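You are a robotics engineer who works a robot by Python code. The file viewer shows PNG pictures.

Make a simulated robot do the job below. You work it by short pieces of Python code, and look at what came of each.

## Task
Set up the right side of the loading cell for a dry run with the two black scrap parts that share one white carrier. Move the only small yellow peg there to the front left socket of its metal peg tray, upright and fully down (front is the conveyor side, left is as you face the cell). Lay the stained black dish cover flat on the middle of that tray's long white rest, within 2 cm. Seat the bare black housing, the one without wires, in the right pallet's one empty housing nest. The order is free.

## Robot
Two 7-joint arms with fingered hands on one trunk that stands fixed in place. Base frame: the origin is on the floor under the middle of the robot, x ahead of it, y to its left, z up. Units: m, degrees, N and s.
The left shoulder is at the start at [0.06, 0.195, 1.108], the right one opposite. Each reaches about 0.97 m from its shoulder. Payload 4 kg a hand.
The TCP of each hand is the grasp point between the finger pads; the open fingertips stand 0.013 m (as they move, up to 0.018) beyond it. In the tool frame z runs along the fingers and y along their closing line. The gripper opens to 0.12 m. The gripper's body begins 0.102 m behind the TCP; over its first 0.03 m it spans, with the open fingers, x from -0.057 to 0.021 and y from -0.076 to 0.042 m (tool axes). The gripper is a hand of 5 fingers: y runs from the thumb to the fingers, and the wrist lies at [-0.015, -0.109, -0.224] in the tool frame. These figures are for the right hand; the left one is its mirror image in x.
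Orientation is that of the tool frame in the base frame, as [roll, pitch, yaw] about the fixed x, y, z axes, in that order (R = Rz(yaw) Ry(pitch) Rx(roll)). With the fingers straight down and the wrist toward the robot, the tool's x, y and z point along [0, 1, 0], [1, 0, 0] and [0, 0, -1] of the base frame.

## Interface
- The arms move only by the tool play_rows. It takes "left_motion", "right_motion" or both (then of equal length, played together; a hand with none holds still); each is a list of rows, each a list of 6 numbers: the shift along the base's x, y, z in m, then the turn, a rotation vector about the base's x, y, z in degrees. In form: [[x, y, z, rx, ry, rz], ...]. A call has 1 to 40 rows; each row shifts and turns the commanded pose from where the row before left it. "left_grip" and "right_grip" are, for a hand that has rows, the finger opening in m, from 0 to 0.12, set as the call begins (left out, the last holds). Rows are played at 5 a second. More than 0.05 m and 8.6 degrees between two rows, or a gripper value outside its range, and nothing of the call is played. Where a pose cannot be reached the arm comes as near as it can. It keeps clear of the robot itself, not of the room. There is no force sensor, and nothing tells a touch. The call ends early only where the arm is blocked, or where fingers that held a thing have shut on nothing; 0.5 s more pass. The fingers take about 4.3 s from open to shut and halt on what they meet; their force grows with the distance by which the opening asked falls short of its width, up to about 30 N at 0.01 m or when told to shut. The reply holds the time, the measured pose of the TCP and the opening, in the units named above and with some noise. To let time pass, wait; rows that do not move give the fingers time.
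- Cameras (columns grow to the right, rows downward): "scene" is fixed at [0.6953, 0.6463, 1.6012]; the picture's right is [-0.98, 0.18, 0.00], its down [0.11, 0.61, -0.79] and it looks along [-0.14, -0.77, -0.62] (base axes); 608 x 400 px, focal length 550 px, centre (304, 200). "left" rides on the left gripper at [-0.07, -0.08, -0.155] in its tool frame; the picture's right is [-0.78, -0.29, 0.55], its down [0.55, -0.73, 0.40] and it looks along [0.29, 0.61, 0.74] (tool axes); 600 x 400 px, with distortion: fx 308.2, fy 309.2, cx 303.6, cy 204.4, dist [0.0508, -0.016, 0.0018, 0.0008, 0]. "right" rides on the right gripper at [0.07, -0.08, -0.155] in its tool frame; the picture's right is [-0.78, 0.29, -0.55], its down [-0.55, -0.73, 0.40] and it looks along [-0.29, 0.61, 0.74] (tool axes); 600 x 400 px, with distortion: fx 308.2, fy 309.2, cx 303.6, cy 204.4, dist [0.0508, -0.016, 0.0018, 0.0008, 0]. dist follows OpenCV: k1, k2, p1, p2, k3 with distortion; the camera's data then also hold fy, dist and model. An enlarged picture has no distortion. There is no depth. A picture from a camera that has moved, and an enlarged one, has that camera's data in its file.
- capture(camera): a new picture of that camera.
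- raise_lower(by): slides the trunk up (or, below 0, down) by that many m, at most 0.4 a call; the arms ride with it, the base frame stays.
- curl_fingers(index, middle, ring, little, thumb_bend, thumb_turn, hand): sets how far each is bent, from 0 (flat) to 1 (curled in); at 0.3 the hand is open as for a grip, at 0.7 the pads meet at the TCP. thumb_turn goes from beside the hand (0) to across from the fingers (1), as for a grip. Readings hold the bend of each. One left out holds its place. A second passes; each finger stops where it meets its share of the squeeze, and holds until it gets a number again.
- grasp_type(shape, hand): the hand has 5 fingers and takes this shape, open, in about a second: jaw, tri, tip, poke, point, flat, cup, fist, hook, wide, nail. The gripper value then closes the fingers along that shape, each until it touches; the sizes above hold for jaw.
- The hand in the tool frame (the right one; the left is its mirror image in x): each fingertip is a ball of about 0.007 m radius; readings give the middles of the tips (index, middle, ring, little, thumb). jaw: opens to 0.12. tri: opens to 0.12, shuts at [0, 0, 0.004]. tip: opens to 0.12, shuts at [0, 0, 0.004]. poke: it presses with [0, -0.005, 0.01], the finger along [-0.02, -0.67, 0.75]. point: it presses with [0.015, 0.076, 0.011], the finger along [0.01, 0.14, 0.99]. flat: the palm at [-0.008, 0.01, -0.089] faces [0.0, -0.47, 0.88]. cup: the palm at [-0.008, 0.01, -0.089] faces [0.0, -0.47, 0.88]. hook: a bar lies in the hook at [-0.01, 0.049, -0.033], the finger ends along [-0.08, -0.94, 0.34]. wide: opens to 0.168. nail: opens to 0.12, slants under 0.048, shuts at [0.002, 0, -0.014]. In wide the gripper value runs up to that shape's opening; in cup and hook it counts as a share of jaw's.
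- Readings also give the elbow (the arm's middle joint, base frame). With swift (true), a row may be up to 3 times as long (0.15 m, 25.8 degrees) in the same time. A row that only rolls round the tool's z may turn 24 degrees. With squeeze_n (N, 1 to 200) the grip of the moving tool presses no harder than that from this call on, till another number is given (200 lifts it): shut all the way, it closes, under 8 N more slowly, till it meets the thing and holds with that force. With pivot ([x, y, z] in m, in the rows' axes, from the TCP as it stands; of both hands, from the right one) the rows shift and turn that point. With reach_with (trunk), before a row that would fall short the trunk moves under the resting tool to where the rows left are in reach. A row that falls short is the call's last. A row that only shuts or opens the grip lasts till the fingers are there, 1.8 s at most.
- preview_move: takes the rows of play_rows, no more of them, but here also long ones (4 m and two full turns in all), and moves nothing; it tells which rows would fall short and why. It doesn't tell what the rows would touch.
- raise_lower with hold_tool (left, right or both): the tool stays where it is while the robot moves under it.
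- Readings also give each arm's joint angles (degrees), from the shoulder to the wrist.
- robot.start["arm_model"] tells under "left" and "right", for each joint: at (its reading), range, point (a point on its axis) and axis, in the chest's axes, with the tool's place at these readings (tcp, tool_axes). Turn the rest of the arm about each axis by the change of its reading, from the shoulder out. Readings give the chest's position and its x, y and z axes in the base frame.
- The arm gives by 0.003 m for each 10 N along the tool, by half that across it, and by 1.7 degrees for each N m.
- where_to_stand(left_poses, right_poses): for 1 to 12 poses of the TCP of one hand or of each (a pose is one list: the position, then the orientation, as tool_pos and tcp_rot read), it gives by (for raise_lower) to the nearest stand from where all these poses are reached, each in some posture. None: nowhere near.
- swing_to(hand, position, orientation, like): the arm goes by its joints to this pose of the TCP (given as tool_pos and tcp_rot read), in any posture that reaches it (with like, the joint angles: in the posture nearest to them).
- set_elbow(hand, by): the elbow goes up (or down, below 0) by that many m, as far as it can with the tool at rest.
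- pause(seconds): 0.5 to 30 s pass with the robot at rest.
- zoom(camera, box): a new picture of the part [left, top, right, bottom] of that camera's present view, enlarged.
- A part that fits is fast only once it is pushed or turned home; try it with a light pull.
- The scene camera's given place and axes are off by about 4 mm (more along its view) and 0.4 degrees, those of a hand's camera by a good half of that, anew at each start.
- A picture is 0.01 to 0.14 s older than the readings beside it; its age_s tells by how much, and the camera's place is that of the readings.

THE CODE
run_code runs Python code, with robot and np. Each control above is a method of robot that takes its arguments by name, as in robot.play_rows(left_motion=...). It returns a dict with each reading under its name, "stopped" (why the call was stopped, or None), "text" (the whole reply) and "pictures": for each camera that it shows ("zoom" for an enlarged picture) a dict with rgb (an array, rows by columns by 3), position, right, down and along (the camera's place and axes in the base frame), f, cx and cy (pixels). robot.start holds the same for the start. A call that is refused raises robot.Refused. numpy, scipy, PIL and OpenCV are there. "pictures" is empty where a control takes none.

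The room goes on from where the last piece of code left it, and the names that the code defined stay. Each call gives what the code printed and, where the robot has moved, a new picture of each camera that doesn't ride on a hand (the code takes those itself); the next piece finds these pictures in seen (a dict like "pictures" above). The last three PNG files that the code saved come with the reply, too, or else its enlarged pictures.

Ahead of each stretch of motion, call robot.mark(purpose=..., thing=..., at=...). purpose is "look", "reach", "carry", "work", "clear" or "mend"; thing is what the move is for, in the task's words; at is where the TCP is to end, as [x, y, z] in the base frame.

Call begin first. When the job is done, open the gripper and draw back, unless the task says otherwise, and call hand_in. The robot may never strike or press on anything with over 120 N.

Request:
begin()

```text
The code runs in /workdir/runs/start0.
time_s: 0.0
left_tool_pos: [0.5001, 0.1862, 1.1446]
left_tcp_rot: [-179.8, 0.0, 90.1]
left_gripper_width: 0.1199
left_shape: jaw
left_bend: [0.3, 0.3, 0.3, 0.3, 0.3, 0.97]
left_fingertips: [[-0.0055, 0.0671, 0.005], [0.0109, 0.0667, 0.0056], [0.0279, 0.068, -0.0002], [0.0427, 0.0684, -0.0183], [-0.0005, -0.0661, 0.002]]
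left_joint angles: [-9.4, -7.7, 11.0, 128.3, -47.1, 37.5, 46.8]
left_elbow: [0.0491, 0.3123, 1.4441]
right_tool_pos: [0.4992, -0.2051, 1.1637]
right_tcp_rot: [-179.9, -0.1, 90.0]
right_gripper_width: 0.12
right_shape: jaw
right_bend: [0.3, 0.3, 0.3, 0.3, 0.3, 0.97]
right_fingertips: [[0.0058, 0.0669, 0.006], [-0.0108, 0.0674, 0.0047], [-0.0281, 0.0682, -0.0001], [-0.0429, 0.0689, -0.0181], [0.0012, -0.0672, 0.0023]]
right_joint angles: [-2.5, -9.4, 16.3, 125.2, -41.1, 39.3, 39.3]
right_elbow: [0.0392, -0.3082, 1.445]
trunk travel left (down, up): [-0.53, 0.06]
chest position: [0.0014, -0.0008, 1.1073]
chest axes: [[1.0, 0.0, -0.0009], [0.0, 1.0, 0.0], [0.0009, 0.0, 1.0]]
at 0 s; pictures: scene
```

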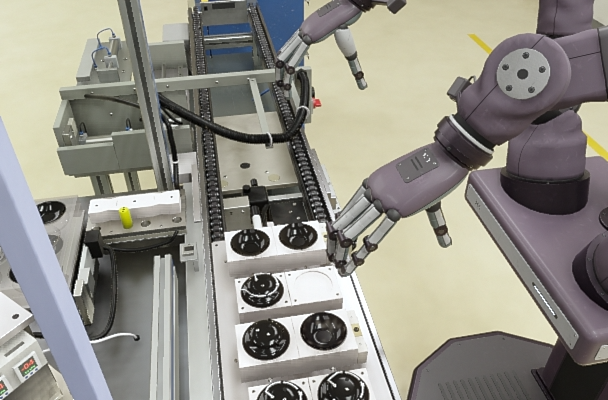

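```python
from PIL import Image
import json
def save(p,name,scale=1):
    im=Image.fromarray(np.asarray(p['rgb']).astype(np.uint8))
    if scale!=1: im=im.resize((int(im.width*scale),int(im.height*scale)),Image.LANCZOS)
    im.save(name)
print(robot.start.keys())
print(robot.start['arm_model'])
r=robot.capture(camera='scene'); S0=r['pictures']['scene']; save(S0,'s0.png',2)
print({k:v for k,v in S0.items() if k!='rgb'})
r=robot.capture(camera='left'); L0=r['pictures']['left']; save(L0,'l0.png',2)
print({k:v for k,v in L0.items() if k!='rgb'})
r=robot.capture(camera='right'); R0=r['pictures']['right']; save(R0,'r0.png',2)
print({k:v for k,v in R0.items() if k!='rgb'})
```

```text
dict_keys(['stopped', 'text', 'time_s', 'left_tool_pos', 'left_tcp_rot', 'left_gripper_width', 'left_shape', 'left_bend', 'left_fingertips', 'left_joint angles', 'left_elbow', 'right_tool_pos', 'right_tcp_rot', 'right_gripper_width', 'right_shape', 'right_bend', 'right_fingertips', 'right_joint angles', 'right_elbow', 'trunk travel left (down, up)', 'chest position', 'chest axes', 'pictures', 'arm_model'])
{'left': {'at': [-9.43, -7.72, 10.97, 128.35, -47.11, 37.52, 46.79], 'range': [[-129.0, 129.0], [-84.0, 118.0], [-147.0, 147.0], [2.0, 147.0], [-164.0, 164.0], [-115.0, 115.0], [-172.0, 172.0]], 'point': [[0.0591, 0.1377, -0.1558], [0.059, 0.1947, 0.0003], [0.0449, 0.2328, 0.0979], [0.047, 0.3111, 0.3348], [0.1565, 0.2649, 0.3245], [0.3893, 0.2025, 0.2612], [0.4314, 0.2025, 0.2054]], 'axis': [[-0.0008, 0.3429, 0.9394], [0.1642, 0.9267, -0.3381], [0.1333, -0.3605, -0.9232], [0.3473, 0.8894, -0.2972], [-0.8107, 0.4441, 0.3817], [0.5818, 0.6847, 0.439], [-0.6025, 0.0002, 0.7981]], 'slides': [False, False, False, False, False, False, False], 'tcp': [0.4981, 0.1875, 0.0376], 'tool_axes': [[0.0001, 1.0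, -0.0001], [1.0, -0.0001, 0.0009], [0.0009, -0.0001, -1.0]]}, 'right': {'at': [-2.47, -9.37, 16.28, 125.25, -41.1, 39.26, 39.33], 'range': [[-129.0, 129.0], [-84.0, 118.0], [-147.0, 147.0], [2.0, 147.0], [-164.0, 164.0], [-115.0, 115.0], [-172.0, 172.0]], 'point': [[0.0591, -0.1376, -0.1558], [0.059, -0.1946, 0.0003], [0.0417, -0.2311, 0.098], [0.0366, -0.3068, 0.3357], [0.1489, -0.2666, 0.3332], [0.3878, -0.2202, 0.2803], [0.43, -0.2202, 0.2244]], 'axis': [[0.0008, 0.3429, -0.9394], [-0.0434, 0.9385, 0.3425], [-0.1635, -0.3449, 0.9243], [-0.3179, 0.9053, 0.2816], [0.8571, 0.4014, -0.3229], [-0.5061, 0.7734, -0.3818], [0.6025, 0.0003, -0.7981]], 'slides': [False, False, False, False, False, False, False], 'tcp': [0.4966, -0.2052, 0.0567], 'tool_axes': [[-0.0003, 1.0, 0.0001], [1.0, 0.0003, 0.0009], [0.0009, 0.0001, -1.0]]}}
{'position': array([0.6953, 0.6463, 1.6012]), 'right': array([-0.9832,  0.1828,  0.    ]), 'down': array([ 0.113 ,  0.6076, -0.7862]), 'along': array([-0.1437, -0.7729, -0.618 ]), 'f': 549.5, 'cx': 304.0, 'cy': 200.0, 'age_s': 0.021}
{'position': array([0.4215, 0.1175, 1.2996]), 'right': array([-0.2916, -0.7851, -0.5465]), 'down': array([-0.7357,  0.5492, -0.3964]), 'along': array([ 0.6113,  0.2865, -0.7378]), 'f': 308.2, 'cx': 303.6, 'cy': 204.4, 'fy': 309.2, 'dist': array([ 0.0508, -0.016 ,  0.0018,  0.0008,  0.    ]), 'model': 'radial', 'age_s': 0.031}
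{'position': array([ 0.419 , -0.1346,  1.3187]), 'right': array([ 0.2916, -0.7844,  0.5475]), 'down': array([-0.7354, -0.5497, -0.396 ]), 'along': array([ 0.6117, -0.2872, -0.7372]), 'f': 308.2, 'cx': 303.6, 'cy': 204.4, 'fy': 309.2, 'dist': array([ 0.0508, -0.016 ,  0.0018,  0.0008,  0.    ]), 'model': 'radial', 'age_s': 0.048}
at 0 s; pictures: s0.png, l0.png, r0.png
```

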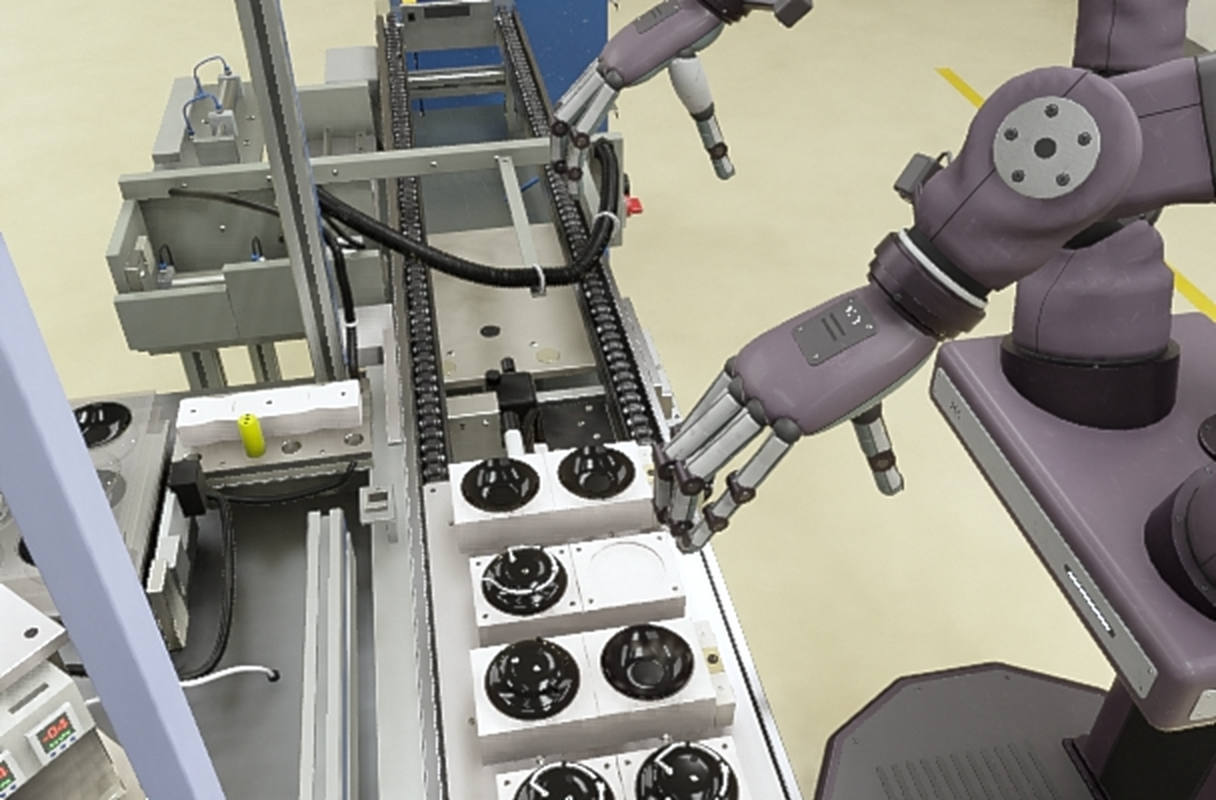

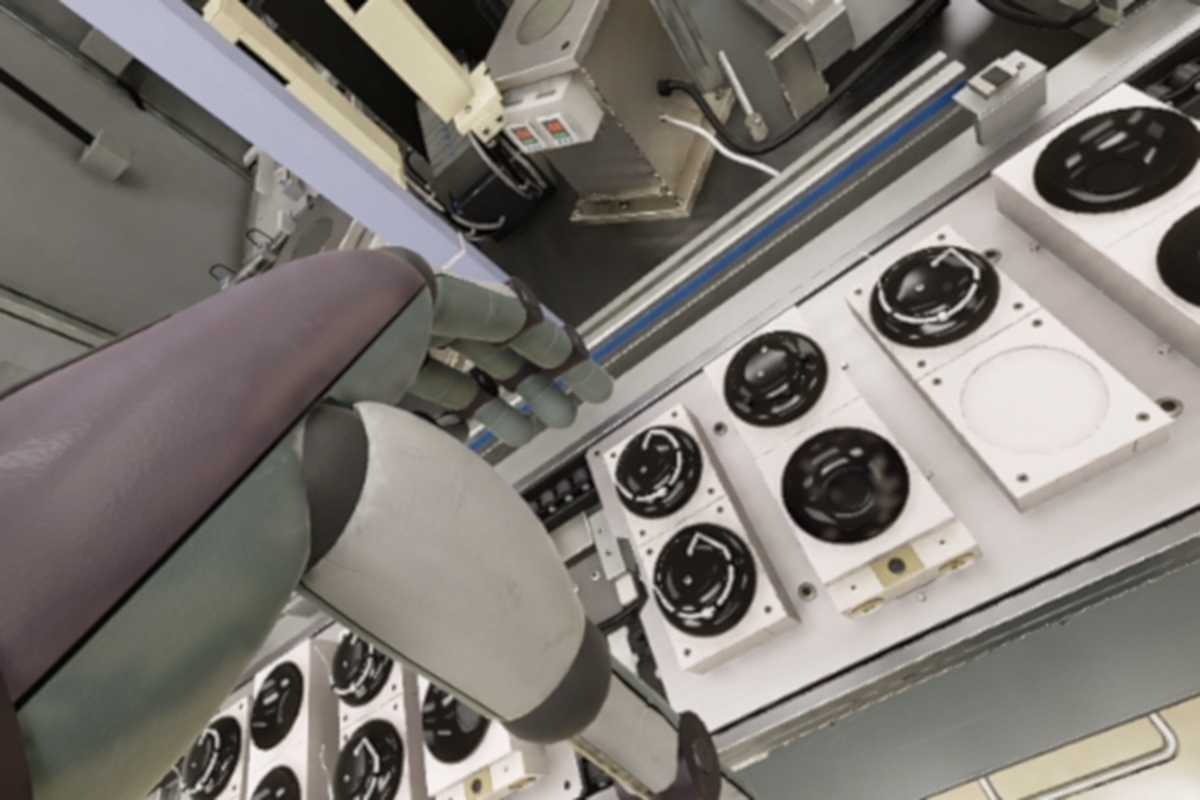

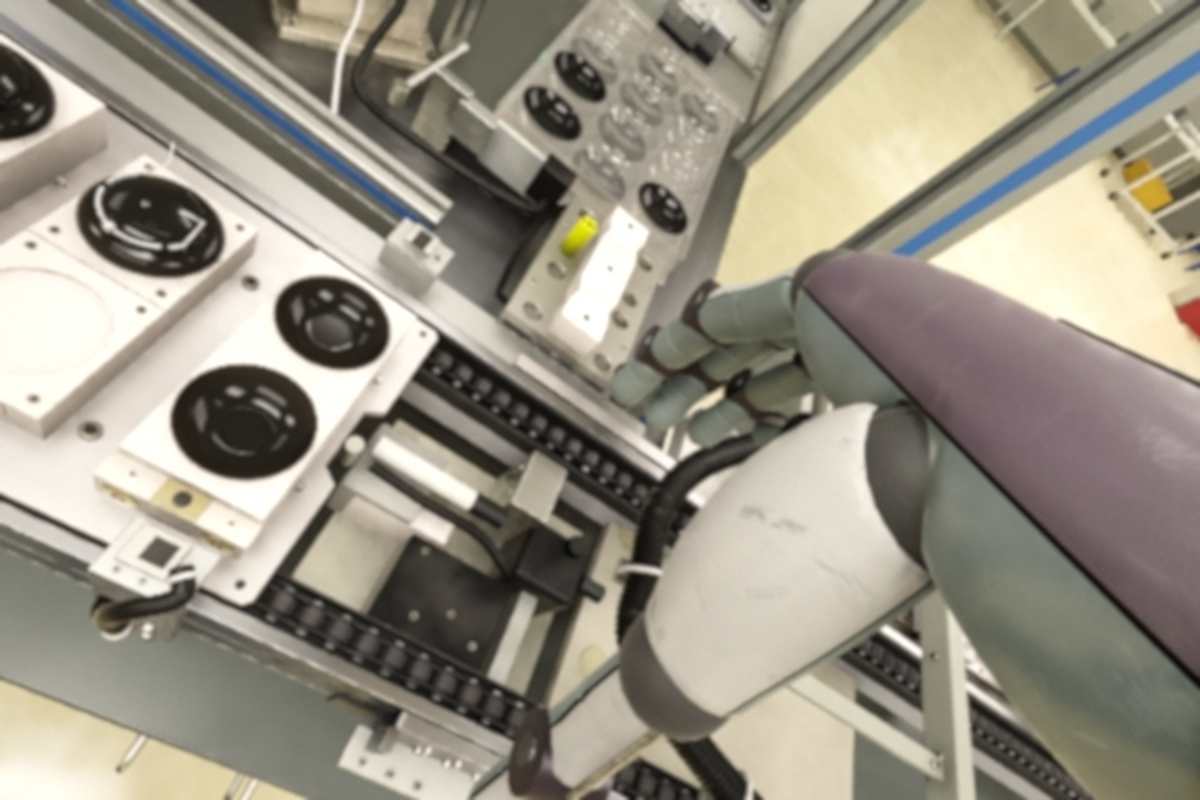

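```python
def zoom(cam,box,name,scale=1):
    r=robot.zoom(camera=cam,box=box); p=r['pictures']['zoom']; save(p,name,scale)
    print(name,p['rgb'].shape,{k:(np.round(v,4) if not isinstance(v,str) else v) for k,v in p.items() if k!='rgb'})
    return p
Z1=zoom('scene',[80,175,200,255],'z1.png',2)
Z2=zoom('scene',[225,295,375,395],'z2.png',2)
Z3=zoom('right',[230,85,380,195],'z3.png',2)
```

```text
z1.png (400, 608, 3) {'position': array([0.6953, 0.6463, 1.6012]), 'right': array([-0.9832,  0.1828,  0.    ]), 'down': array([ 0.113 ,  0.6076, -0.7862]), 'along': array([-0.1437, -0.7729, -0.618 ]), 'f': np.float64(2747.5), 'cx': np.float64(1124.0), 'cy': np.float64(125.0), 'age_s': np.float64(0.021)}
z2.png (400, 608, 3) {'position': array([0.6953, 0.6463, 1.6012]), 'right': array([-0.9832,  0.1828,  0.    ]), 'down': array([ 0.113 ,  0.6076, -0.7862]), 'along': array([-0.1437, -0.7729, -0.618 ]), 'f': np.float64(2198.0), 'cx': np.float64(320.0), 'cy': np.float64(-380.0), 'age_s': np.float64(0.021)}
z3.png (396, 600, 3) {'position': array([ 0.419 , -0.1346,  1.3187]), 'right': array([ 0.2916, -0.7844,  0.5475]), 'down': array([-0.7354, -0.5497, -0.396 ]), 'along': array([ 0.6117, -0.2872, -0.7372]), 'f': np.float64(1118.4), 'cx': np.float64(295.0), 'cy': np.float64(429.6), 'age_s': np.float64(0.048)}
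at 0 s; pictures: z1.png, z2.png, z3.png
```

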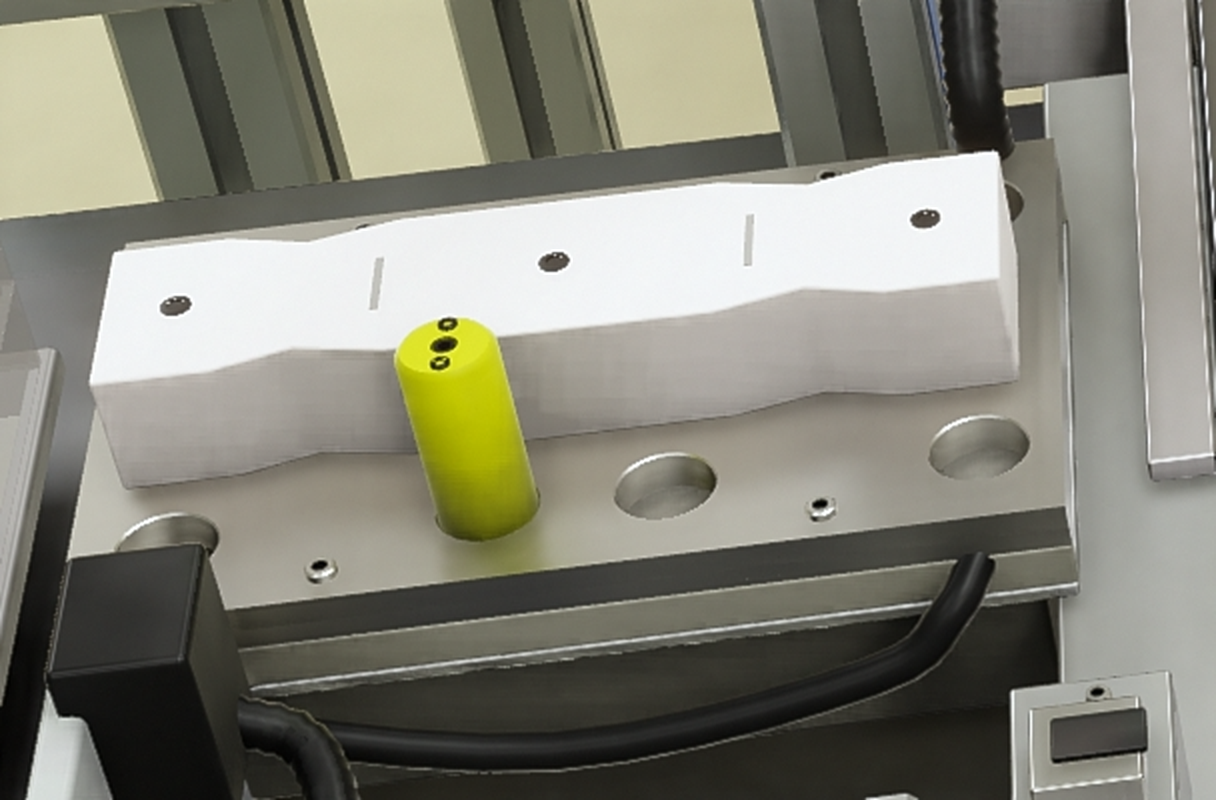

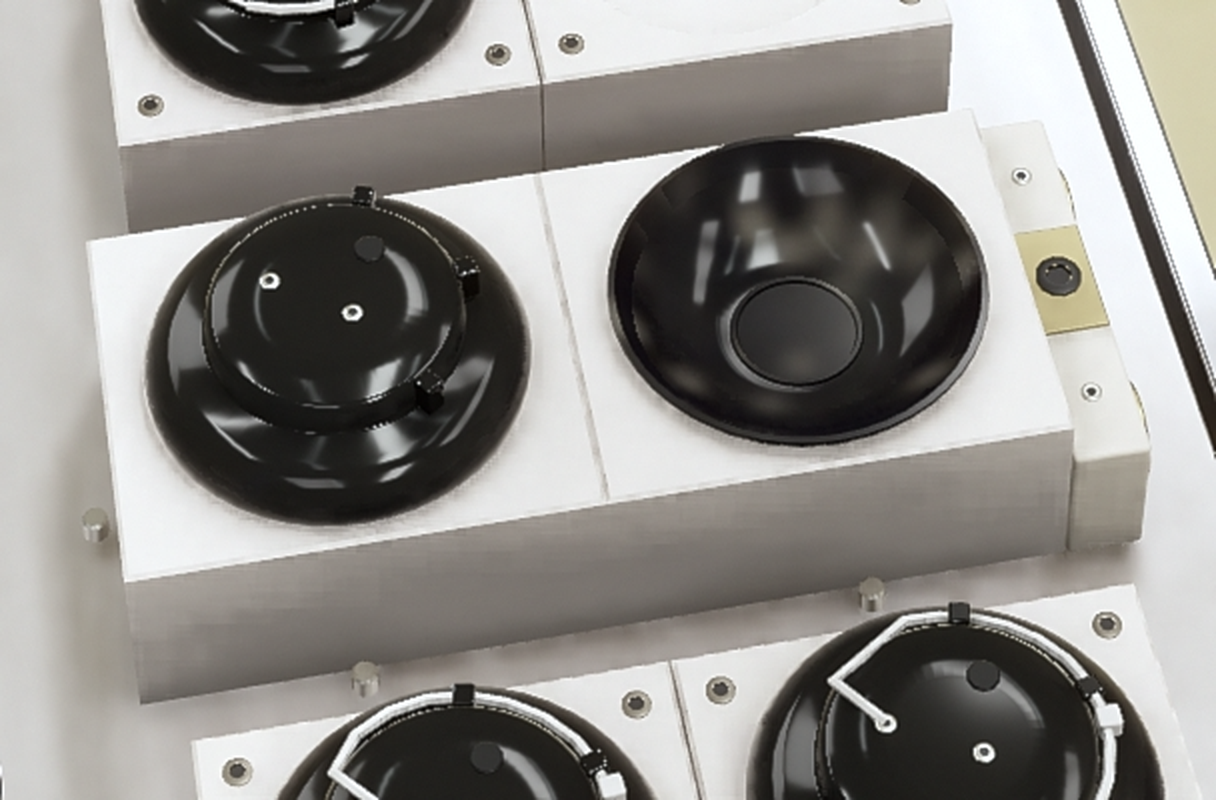

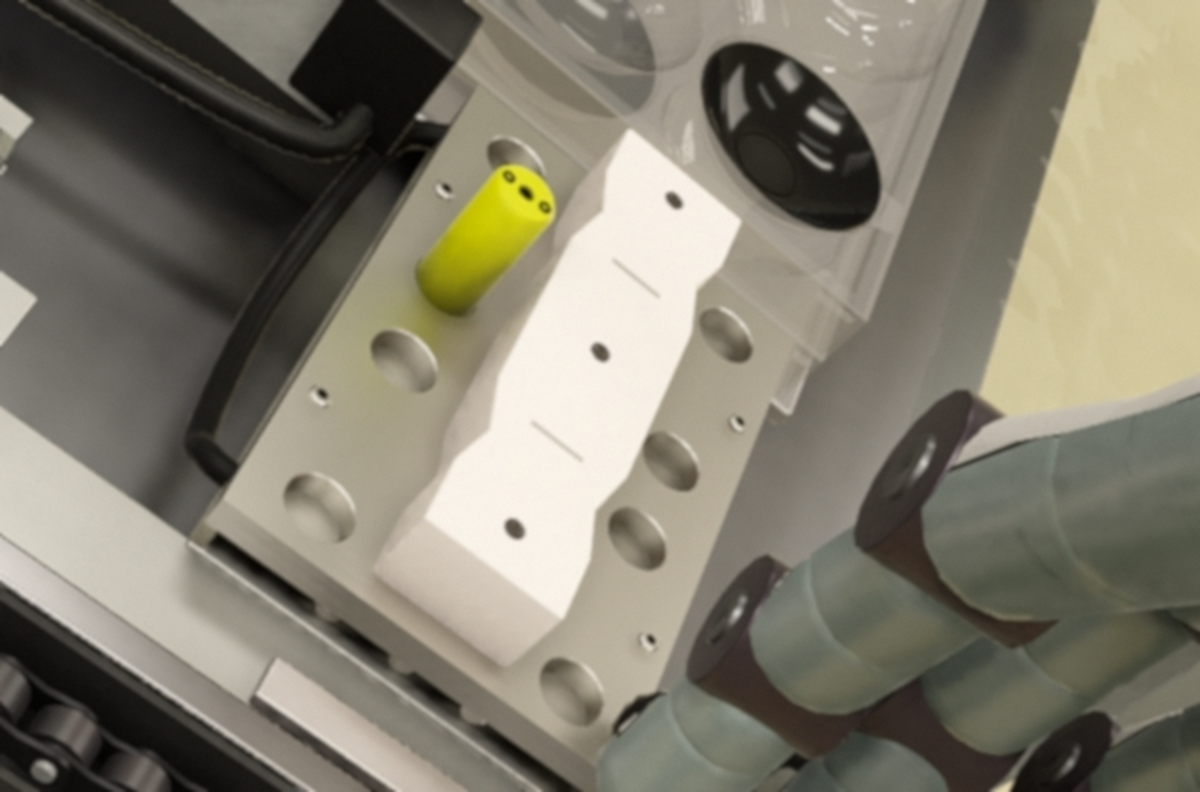

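```python
import cv2
from scipy.spatial.transform import Rotation as Rot
np.set_printoptions(precision=4,suppress=True,linewidth=160)
def ray(p,u,v,s=1):
    u=u/s; v=v/s
    fx=p['f']; fy=p.get('fy',fx)
    if 'dist' in p and p['dist'] is not None:
        K=np.array([[fx,0,p['cx']],[0,fy,p['cy']],[0,0,1]])
        x,y=cv2.undistortPoints(np.array([[[u,v]]],float),K,np.array(p['dist'],float))[0,0]
    else:
        x=(u-p['cx'])/fx; y=(v-p['cy'])/fy
    d=np.array(p['right'])*x+np.array(p['down'])*y+np.array(p['along'])
    return np.array(p['position'],float),d/np.linalg.norm(d)
def proj(p,P,s=1):
    P=np.atleast_2d(np.array(P,float))-np.array(p['position'])
    z=P@np.array(p['along']); x=P@np.array(p['right'])/z; y=P@np.array(p['down'])/z
    fx=p['f']; fy=p.get('fy',fx)
    if 'dist' in p and p['dist'] is not None:
        k1,k2,p1,p2,k3=p['dist']; r2=x*x+y*y; c=1+k1*r2+k2*r2**2+k3*r2**3
        x,y=x*c+2*p1*x*y+p2*(r2+2*x*x), y*c+p1*(r2+2*y*y)+2*p2*x*y
    return np.squeeze(np.stack([x*fx+p['cx'],y*fy+p['cy']],-1)*s)
def tri(*rays):
    A=np.zeros((3,3));b=np.zeros(3)
    for o,d in rays:
        M=np.eye(3)-np.outer(d,d);A+=M;b+=M@o
    X=np.linalg.solve(A,b)
    e=[np.linalg.norm(np.cross(X-o,d)) for o,d in rays]
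    return X,np.round(e,4)
def onz(r,z):
    o,d=r; return o+d*(z-o[2])/d[2]
pairs={'pegtop':((443,345),(526,192)),'restmid':((554,262),(600,352)),'restfront':((926,218),(514,528)),'restback':((175,306),(674,200)),
'sockFL':((979,447),(319,508)),'sock2':((666,485),(404,360)),'screwF':((820,504),(320,395)),'screwB':((320,566),(445,189)),
'restFL':((998,279),(427,517)),'restFR':((996,152),(562,619)),'restBL':((91,384),(630,129)),'restBR':((114,252),(741,219))}
for k,(a,b) in pairs.items(): print(k,*tri(ray(Z1,*a,2),ray(Z3,*b,2)))
Z4=zoom('left',[335,150,485,290],'z4.png',2)
Z5=zoom('scene',[225,250,360,330],'z5.png',2)
Z6=zoom('left',[415,105,600,265],'z6.png',2)
```

```text
pegtop [ 0.8804 -0.1904  0.9606] [0.0018 0.0018]
restmid [ 0.8648 -0.2289  0.9479] [0.0017 0.0017]
restfront [ 0.7944 -0.2288  0.9485] [0.0015 0.0015]
restback [ 0.9352 -0.229   0.9476] [0.0019 0.0019]
sockFL [ 0.7883 -0.1906  0.921 ] [0.0015 0.0015]
sock2 [ 0.8471 -0.1905  0.9211] [0.0018 0.0018]
screwF [ 0.8176 -0.177   0.9227] [0.0014 0.0014]
screwB [ 0.9093 -0.1771  0.9223] [0.0018 0.0018]
restFL [ 0.7813 -0.2092  0.9471] [0.0019 0.0019]
restFR [ 0.781  -0.2493  0.9473] [0.0014 0.0014]
restBL [ 0.9485 -0.209   0.9468] [0.0021 0.0021]
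restBR [ 0.9487 -0.2489  0.9473] [0.002 0.002]
z4.png (396, 600, 3) {'position': array([0.4215, 0.1175, 1.2996]), 'right': array([-0.2916, -0.7851, -0.5465]), 'down': array([-0.7357,  0.5492, -0.3964]), 'along': array([ 0.6113,  0.2865, -0.7378]), 'f': np.float64(877.7), 'cx': np.float64(1.5), 'cy': np.float64(154.0), 'age_s': np.float64(0.031)}
z5.png (400, 608, 3) {'position': array([0.6953, 0.6463, 1.6012]), 'right': array([-0.9832,  0.1828,  0.    ]), 'down': array([ 0.113 ,  0.6076, -0.7862]), 'along': array([-0.1437, -0.7729, -0.618 ]), 'f': np.float64(2474.8), 'cx': np.float64(355.8), 'cy': np.float64(-205.3), 'age_s': np.float64(0.021)}
z6.png (396, 600, 3) {'position': array([0.4215, 0.1175, 1.2996]), 'right': array([-0.2916, -0.7851, -0.5465]), 'down': array([-0.7357,  0.5492, -0.3964]), 'along': array([ 0.6113,  0.2865, -0.7378]), 'f': np.float64(772.1), 'cx': np.float64(-167.9), 'cy': np.float64(246.0), 'age_s': np.float64(0.031)}
at 0 s; pictures: z4.png, z5.png, z6.png
```

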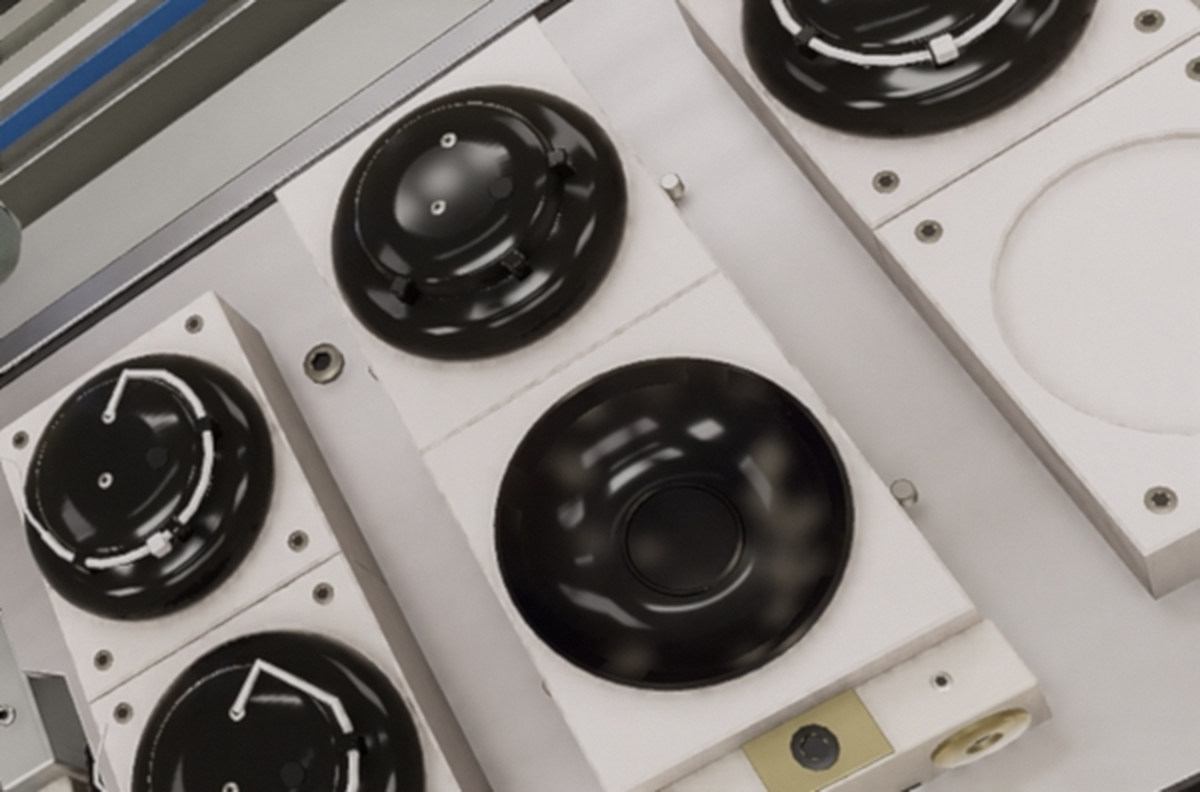

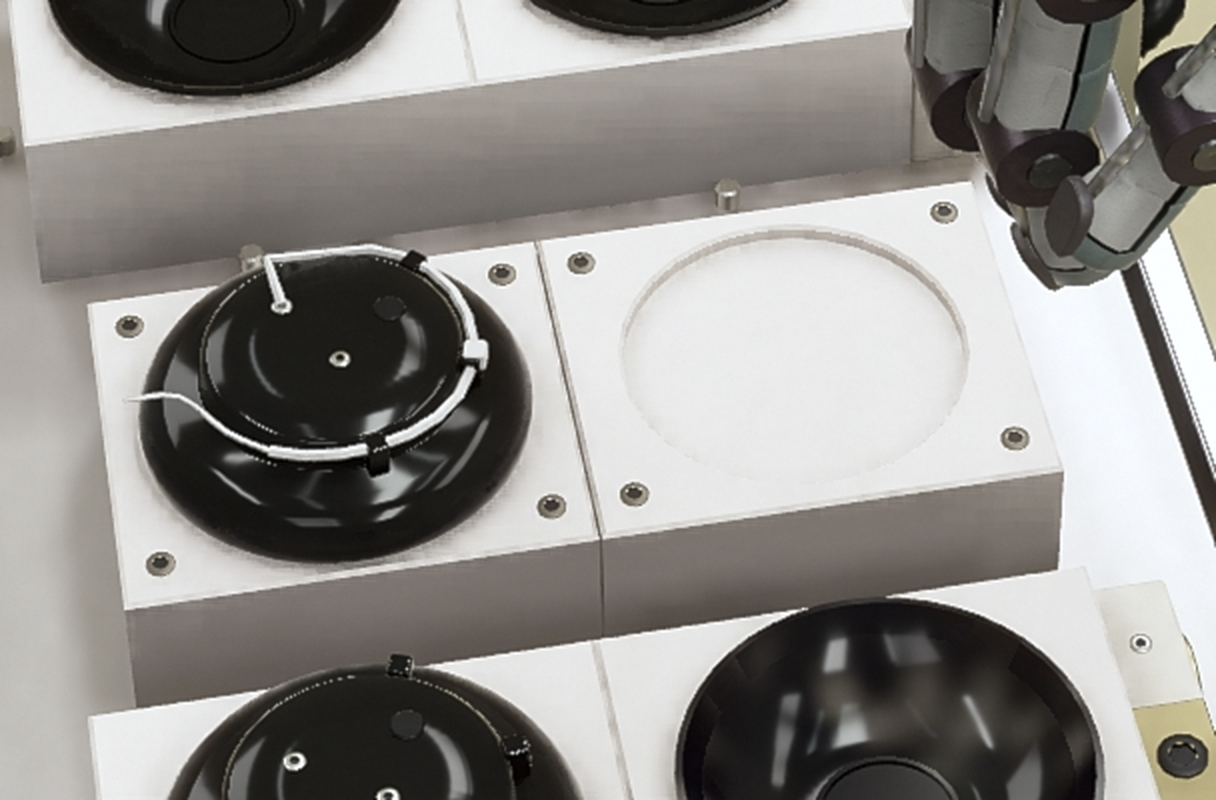

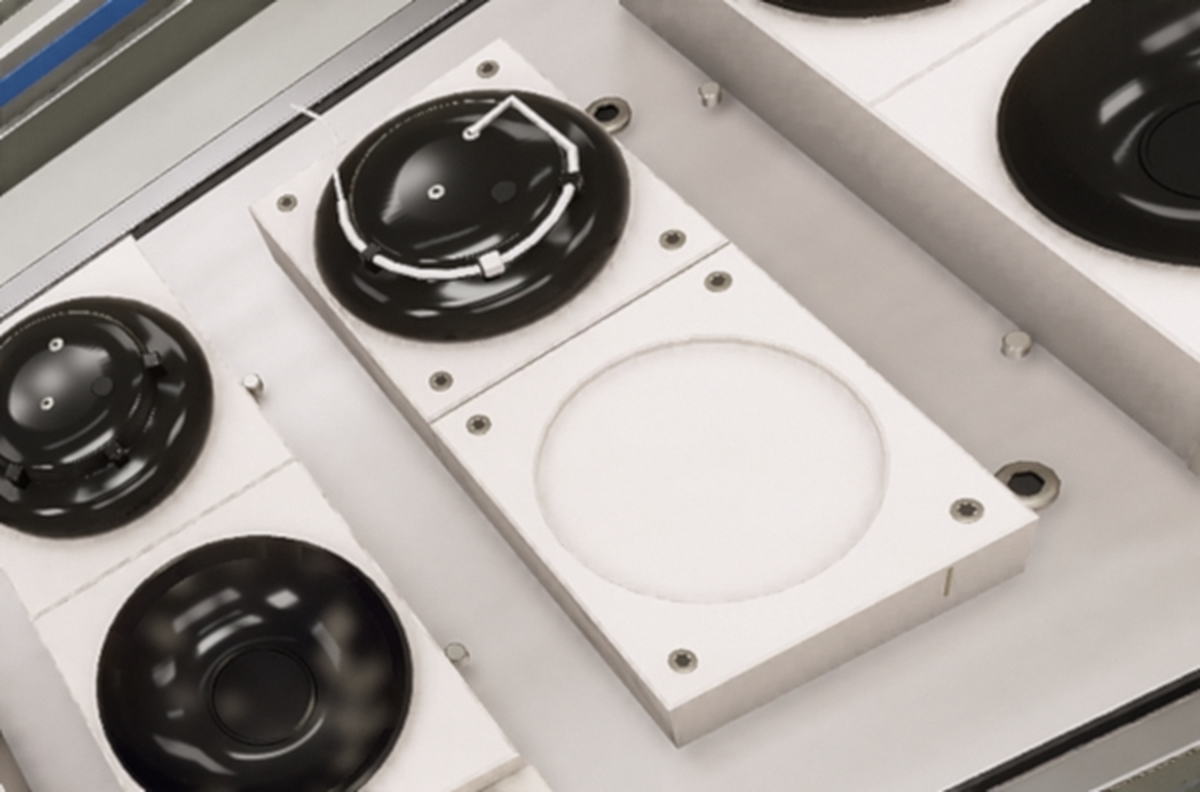

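```python
Z7=zoom('right',[0,65,215,250],'z7.png',2)
Z8=zoom('scene',[232,312,302,364],'z8.png',2)
Z9=zoom('scene',[290,305,360,357],'z9.png',2)
```

```text
z7.png (396, 600, 3) {'position': array([ 0.419 , -0.1346,  1.3187]), 'right': array([ 0.2916, -0.7844,  0.5475]), 'down': array([-0.7354, -0.5497, -0.396 ]), 'along': array([ 0.6117, -0.2872, -0.7372]), 'f': np.float64(667.4), 'cx': np.float64(663.6), 'cy': np.float64(297.8), 'age_s': np.float64(0.048)}
z8.png (400, 608, 3) {'position': array([0.6953, 0.6463, 1.6012]), 'right': array([-0.9832,  0.1828,  0.    ]), 'down': array([ 0.113 ,  0.6076, -0.7862]), 'along': array([-0.1437, -0.7729, -0.618 ]), 'f': np.float64(4226.9), 'cx': np.float64(588.6), 'cy': np.float64(-861.5), 'age_s': np.float64(0.021)}
z9.png (400, 608, 3) {'position': array([0.6953, 0.6463, 1.6012]), 'right': array([-0.9832,  0.1828,  0.    ]), 'down': array([ 0.113 ,  0.6076, -0.7862]), 'along': array([-0.1437, -0.7729, -0.618 ]), 'f': np.float64(4226.9), 'cx': np.float64(142.5), 'cy': np.float64(-807.7), 'age_s': np.float64(0.021)}
at 0 s; pictures: z7.png, z8.png, z9.png
```

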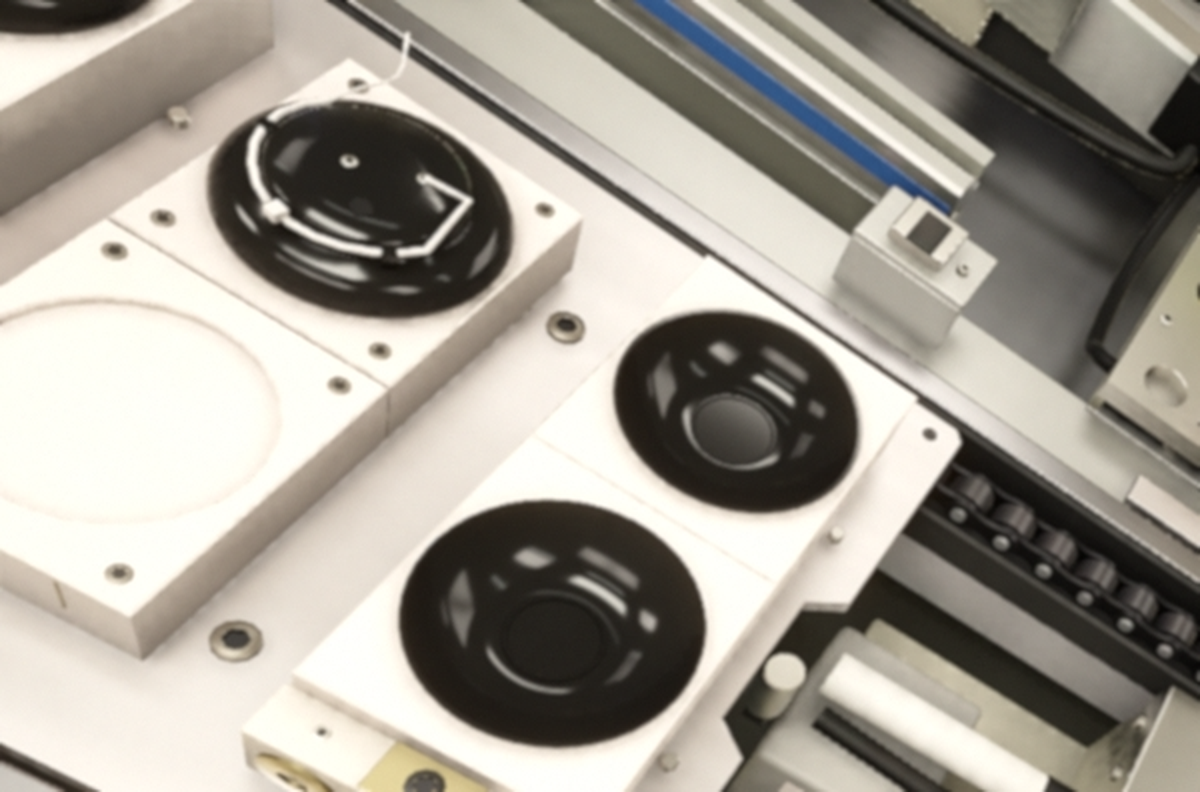

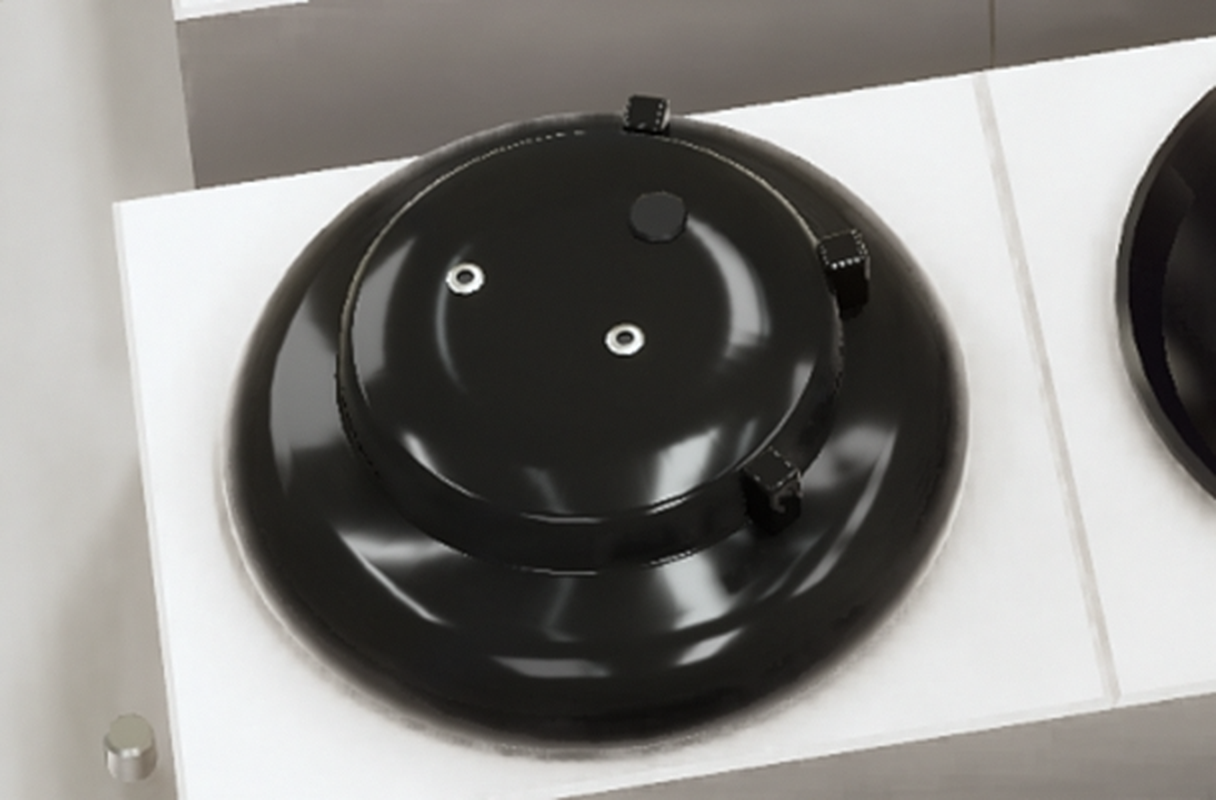

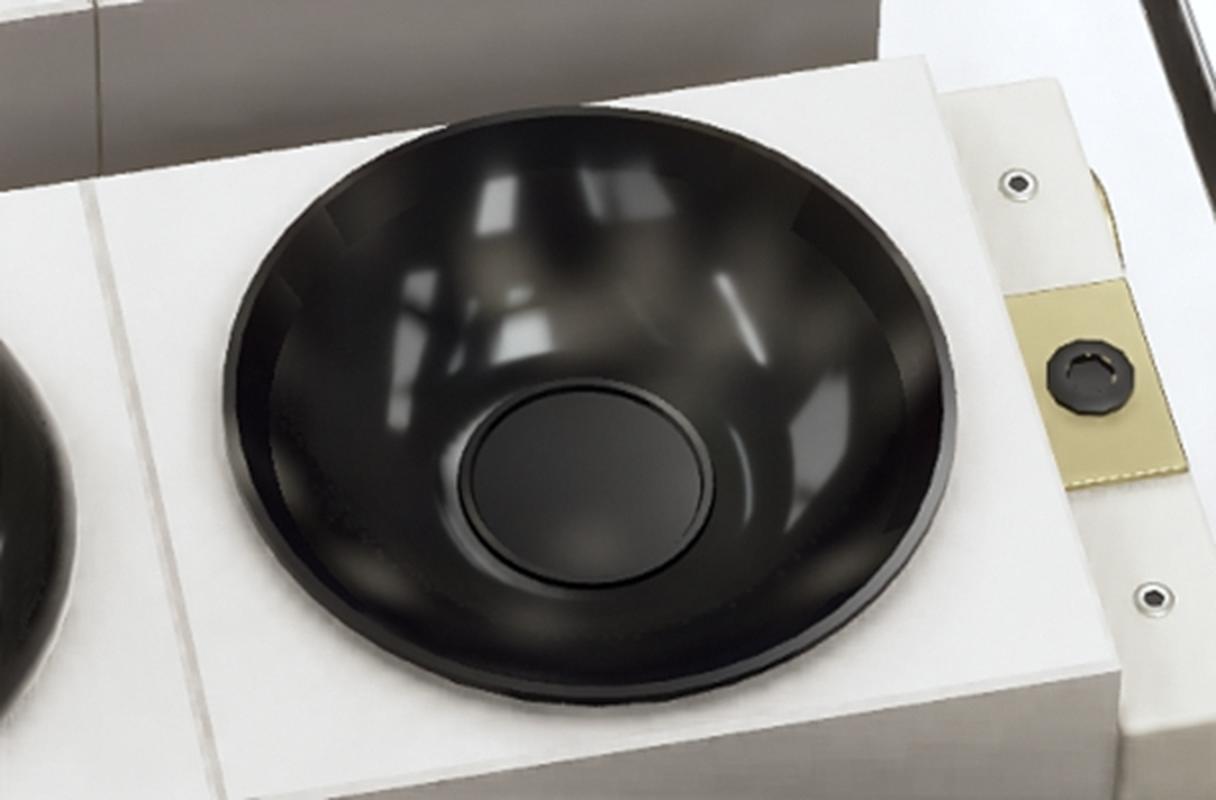

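```python
from scipy.optimize import least_squares
for p in (S0,Z1,Z2,Z5,Z8,Z9): p['cam']='scene'
for p in (L0,Z4,Z6): p['cam']='left'
for p in (R0,Z3,Z7): p['cam']='right'
OBS={k:[(Z1,a),(Z3,b)] for k,(a,b) in pairs.items()}
OBS.update({
'n1':[(Z5,(634,493)),(Z6,(478,424)),(Z7,(114,250))],
'n2':[(Z5,(580,262)),(Z6,(718,281)),(Z7,(339,384))],
'n3':[(Z5,(944,211)),(Z6,(967,510)),(Z7,(119,573))],
'n4':[(Z5,(1015,437)),(Z6,(682,660))],
'm1':[(Z5,(160,563)),(Z6,(287,202)),(Z7,(359,85))],
'm2':[(Z5,(129,326)),(Z6,(487,68)),(Z7,(545,209))],
'm3':[(Z5,(502,273)),(Z6,(672,239)),(Z7,(380,350))],
'm4':[(Z5,(551,505)),(Z6,(441,380)),(Z7,(162,217))],
'wriv':[(Z5,(340,358)),(Z6,(436,191)),(Z7,(349,161))],
'riv1':[(Z8,(624,339)),(Z4,(437,207))],
'riv2':[(Z8,(465,278)),(Z4,(448,140))],
'button':[(Z8,(658,215)),(Z4,(501,187))],
'cscrew':[(Z9,(1090,372)),(Z4,(815,746))],
'cscrew2':[(Z9,(1018,184)),(Z4,(940,681))],
'cBR':[(Z2,(88,241)),(Z4,(535,17))],
'cBL':[(Z2,(125,580)),(Z4,(274,193))],
'seamR':[(Z2,(538,174)),(Z4,(720,270))],
'seamL':[(Z2,(607,499)),(Z4,(422,452))],
'cFR':[(Z2,(971,110)),(Z4,(977,610))],
'dishbot':[(Z9,(587,484)),(Z4,(684,539))],
'clip1':[(Z8,(647,110)),(Z4,(559,156))],
'clip2':[(Z8,(841,247)),(Z4,(513,261))],
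'clip3':[(Z8,(770,469)),(Z4,(404,287))],
})
CAMS=['scene','left','right']
CORR={c:np.zeros(6) for c in CAMS}
def fix(p,c=None):
    c=CORR[p['cam']] if c is None else c
    A=np.stack([p['right'],p['down'],p['along']],1)
    U,_,Vt=np.linalg.svd(A);A=U@Vt
    B=A@Rot.from_rotvec(c[3:]).as_matrix()
    q=dict(p);q['position']=np.array(p['position'])+A@c[:3];q['right'],q['down'],q['along']=B.T
    return q
def bundle(OBS,verbose=True):
    names=list(OBS)
    X0=np.array([tri(*[ray(p,*uv,2) for p,uv in OBS[k]])[0] for k in names])
    sig={'scene':np.array([.003,.003,.005]+[np.radians(.3)]*3),'left':np.array([.0016,.0016,.0025]+[np.radians(.17)]*3)};sig['right']=sig['left']
    def res(x):
        C={c:x[6*i:6*i+6] for i,c in enumerate(CAMS)};X=x[18:].reshape(-1,3)
        out=[C[c]/sig[c] for c in CAMS]; cache={}
        for k,P in zip(names,X):
            for p,uv in OBS[k]:
                if id(p) not in cache: cache[id(p)]=fix(p,C[p['cam']])
                out.append((proj(cache[id(p)],P,2)-uv)/1.5)
        return np.concatenate(out)
    s=least_squares(res,np.r_[np.zeros(18),X0.ravel()],x_scale=.001,loss='soft_l1')
    for i,c in enumerate(CAMS): CORR[c]=s.x[6*i:6*i+6]; print(c,CORR[c][:3],np.degrees(CORR[c][3:]))
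    PT=dict(zip(names,s.x[18:].reshape(-1,3)))
    if verbose:
        for k in names: print(k,PT[k],[round(float(np.linalg.norm(proj(fix(p),PT[k],2)-uv)),1) for p,uv in OBS[k]])
    return PT
PT=bundle(OBS)
```

```text
scene [-0.0009 -0.0012 -0.0032] [-0.0487  0.0513  0.2252]
left [ 0.0004 -0.0007  0.0001] [-0.0012  0.032  -0.0788]
right [-0.0012  0.0002 -0.0007] [-0.0059 -0.0524 -0.0708]
pegtop [ 0.88   -0.1897  0.9614] [0.1, 0.1]
restmid [ 0.8643 -0.2282  0.9487] [0.0, 0.0]
restfront [ 0.7939 -0.228   0.9492] [0.0, 0.0]
restback [ 0.9347 -0.2282  0.9485] [0.0, 0.1]
sockFL [ 0.7879 -0.1898  0.9216] [0.4, 0.6]
sock2 [ 0.8467 -0.1897  0.9217] [0.1, 0.2]
screwF [ 0.8173 -0.1763  0.9234] [1.0, 1.6]
screwB [ 0.9091 -0.1764  0.9231] [0.5, 0.8]
restFL [ 0.7807 -0.2083  0.9477] [1.3, 2.0]
restFR [ 0.7804 -0.2484  0.9481] [0.4, 0.5]
restBL [ 0.9481 -0.2082  0.9476] [0.4, 0.7]
restBR [ 0.9482 -0.2481  0.9482] [0.1, 0.1]
n1 [0.6013 0.061  0.9308] [0.1, 0.1, 0.2]
n2 [0.6013 0.0032 0.9308] [0.3, 0.6, 0.3]
n3 [0.5314 0.0031 0.9309] [0.2, 0.3, 0.3]
n4 [0.5315 0.0611 0.9311] [0.2, 0.2]
m1 [0.6861 0.0608 0.9304] [0.4, 0.1, 0.7]
m2 [0.6861 0.0031 0.9304] [0.5, 0.2, 0.6]
m3 [0.6162 0.0031 0.9307] [0.4, 0.5, 0.6]
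m4 [0.6162 0.061  0.9308] [0.3, 0.5, 0.5]
wriv [0.65   0.0368 0.9501] [0.1, 0.3, 0.3]
riv1 [0.6553 0.1409 0.9585] [0.0, 0.1]
riv2 [0.6692 0.1308 0.9584] [0.3, 0.7]
button [0.6501 0.1269 0.9584] [0.4, 1.0]
cscrew [0.5206 0.1368 0.9326] [0.2, 0.3]
cscrew2 [0.5211 0.1111 0.9309] [0.0, 0.1]
cBR [0.7011 0.0981 0.9372] [0.1, 0.2]
cBL [0.7013 0.1752 0.9379] [0.5, 0.8]
seamR [0.6145 0.0991 0.9385] [0.7, 0.9]
seamL [0.6148 0.1745 0.9381] [0.8, 1.3]
cFR [0.5279 0.0983 0.9368] [1.7, 1.8]
dishbot [0.5712 0.1365 0.9271] [0.1, 0.2]
clip1 [0.6493 0.1129 0.9571] [0.5, 1.6]
clip2 [0.6334 0.1332 0.9573] [0.5, 1.8]
clip3 [0.6438 0.1566 0.9563] [0.5, 1.6]
at 0 s; pictures: none, as the robot has not moved
```

```python
def contour(p,seed,thr=110,s=2):
    im=np.asarray(Image.fromarray(p['rgb']).resize((p['rgb'].shape[1]*s,p['rgb'].shape[0]*s),Image.LANCZOS)).mean(2)
    m=(im<thr).astype(np.uint8)
    cs,_=cv2.findContours(m,cv2.RETR_EXTERNAL,cv2.CHAIN_APPROX_NONE)
    for c in cs:
        if cv2.pointPolygonTest(c,seed,False)>0: return c[:,0,:]+0.5
def fitc(P):
    P=np.array(P)
    A=np.c_[2*P[:,0],2*P[:,1],np.ones(len(P))];b=(P[:,:2]**2).sum(1)
    s=np.linalg.lstsq(A,b,rcond=None)[0];x0=[s[0],s[1],np.sqrt(s[2]+s[0]**2+s[1]**2)]
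    r=least_squares(lambda x:np.hypot(P[:,0]-x[0],P[:,1]-x[1])-x[2],x0,loss='cauchy',f_scale=.0003)
    return r.x,round(float(np.median(abs(r.fun))),5)
def circ(p,pts,z): 
    q=fix(p); return fitc([onz(ray(q,u,v,2),z) for u,v in pts])
cd4=contour(Z4,(680,520))[::8]
rim9=[(223,390),(240,300),(300,205),(400,140),(560,104),(700,122),(820,180),(920,290),(956,400),(935,505),(860,605),(740,675),(600,697),(460,676),(330,600),(250,497)]
for z in (.938,.940,.942,.944,.946,.948): print('dish',z,circ(Z4,cd4,z),circ(Z9,rim9,z))
ch4=contour(Z4,(480,220))[::8]
ch8=contour(Z8,(600,400));ch8=ch8[(ch8[:,1]>200)&(ch8[:,0]<1000)&(ch8[:,0]>215)][::8]
for z in (.938,.940,.942,.944,.946): print('hous',z,circ(Z4,ch4,z),circ(Z8,ch8,z))
hubtop8=[(352,340),(365,270),(400,215),(470,160),(560,135),(720,160),(800,225),(770,440),(690,500),(560,520),(450,490),(385,425)]
hubbot8=[(338,390),(375,470),(440,535),(520,568),(590,573),(690,555),(830,440)]
for z in (.948,.95,.952,.954,.956,.958): print('hub',z,circ(Z8,hubtop8,z),circ(Z8,hubbot8,z))
nest5=[(622,350),(640,290),(700,243),(780,225),(860,238),(930,280),(968,345),(950,415),(880,468),(720,470),(650,420)]
nest6=[(534,470),(560,400),(620,355),(700,336),(790,352),(860,400),(889,465),(860,540),(790,590),(700,603),(610,578),(550,520)]
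print('nest',circ(Z5,nest5,.930),circ(Z6,nest6,.930))
sock=[(929,455),(945,428),(985,416),(1020,426),(1029,443),(1010,469),(970,479),(940,471)]
print('sock',circ(Z1,sock,.9216))
sock=[(615,492),(630,466),(672,452),(706,462),(717,482),(698,508),(655,519),(625,510)]
print('sock2',circ(Z1,sock,.9216))
Z10=zoom('scene',[105,195,150,235],'z10.png',2)
Z11=zoom('left',[350,155,430,220],'z11.png',2)
Z12=zoom('right',[0,0,120,80],'z12.png',2)
Z10['cam']='scene';Z11['cam']='left';Z12['cam']='right'
```

```text
dish 0.938 (array([0.5727, 0.137 , 0.0359]), 6e-05) (array([0.5708, 0.1338, 0.0359]), 0.00019)
dish 0.94 (array([0.5719, 0.1369, 0.0357]), 6e-05) (array([0.5712, 0.1354, 0.0358]), 0.00019)
dish 0.942 (array([0.571 , 0.1368, 0.0355]), 6e-05) (array([0.5715, 0.1369, 0.0357]), 0.00018)
dish 0.944 (array([0.5702, 0.1367, 0.0353]), 6e-05) (array([0.5719, 0.1385, 0.0356]), 0.00018)
dish 0.946 (array([0.5694, 0.1366, 0.0351]), 6e-05) (array([0.5723, 0.14  , 0.0355]), 0.00018)
dish 0.948 (array([0.5685, 0.1365, 0.0349]), 6e-05) (array([0.5727, 0.1416, 0.0354]), 0.00018)
hous 0.938 (array([0.6601, 0.137 , 0.036 ]), 0.00035) (array([0.658 , 0.1359, 0.0352]), 0.00021)
hous 0.94 (array([0.6588, 0.1369, 0.0358]), 0.00035) (array([0.6581, 0.1374, 0.0351]), 0.00021)
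hous 0.942 (array([0.6575, 0.1368, 0.0356]), 0.00035) (array([0.6583, 0.139 , 0.035 ]), 0.00021)
hous 0.944 (array([0.6562, 0.1367, 0.0355]), 0.00035) (array([0.6584, 0.1405, 0.0349]), 0.00021)
hous 0.946 (array([0.6549, 0.1366, 0.0353]), 0.00034) (array([0.6585, 0.142 , 0.0348]), 0.00021)
hub 0.948 (array([0.6576, 0.13  , 0.0229]), 0.00015) (array([0.6575, 0.1345, 0.0246]), 0.00013)
hub 0.95 (array([0.6578, 0.1316, 0.0229]), 0.00015) (array([0.6576, 0.1361, 0.0245]), 0.00013)
hub 0.952 (array([0.6579, 0.1331, 0.0228]), 0.00015) (array([0.6578, 0.1377, 0.0244]), 0.00013)
hub 0.954 (array([0.658 , 0.1347, 0.0227]), 0.00015) (array([0.6579, 0.1392, 0.0243]), 0.00013)
hub 0.956 (array([0.6581, 0.1363, 0.0227]), 0.00015) (array([0.658 , 0.1408, 0.0243]), 0.00013)
hub 0.958 (array([0.6582, 0.1379, 0.0226]), 0.00014) (array([0.6581, 0.1424, 0.0242]), 0.00013)
nest (array([0.5662, 0.0319, 0.0321]), 0.00028) (array([0.5663, 0.0321, 0.032 ]), 0.00028)
sock (array([ 0.788 , -0.1899,  0.0094]), 9e-05)
sock2 (array([ 0.8467, -0.1898,  0.0097]), 0.00019)
z10.png (400, 608, 3) {'position': array([0.6953, 0.6463, 1.6012]), 'right': array([-0.9832,  0.1828,  0.    ]), 'down': array([ 0.113 ,  0.6076, -0.7862]), 'along': array([-0.1437, -0.7729, -0.618 ]), 'f': np.float64(5495.0), 'cx': np.float64(2069.0), 'cy': np.float64(50.0), 'age_s': np.float64(0.021)}
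z11.png (396, 600, 3) {'position': array([0.4215, 0.1175, 1.2996]), 'right': array([-0.2916, -0.7851, -0.5465]), 'down': array([-0.7357,  0.5492, -0.3964]), 'along': array([ 0.6113,  0.2865, -0.7378]), 'f': np.float64(1887.0), 'cx': np.float64(-225.3), 'cy': np.float64(300.9), 'age_s': np.float64(0.031)}
z12.png (396, 600, 3) {'position': array([ 0.419 , -0.1346,  1.3187]), 'right': array([ 0.2916, -0.7844,  0.5475]), 'down': array([-0.7354, -0.5497, -0.396 ]), 'along': array([ 0.6117, -0.2872, -0.7372]), 'f': np.float64(1557.1), 'cx': np.float64(1495.6), 'cy': np.float64(1005.1), 'age_s': np.float64(0.048)}
at 0 s; pictures: z10.png, z11.png, z12.png
```

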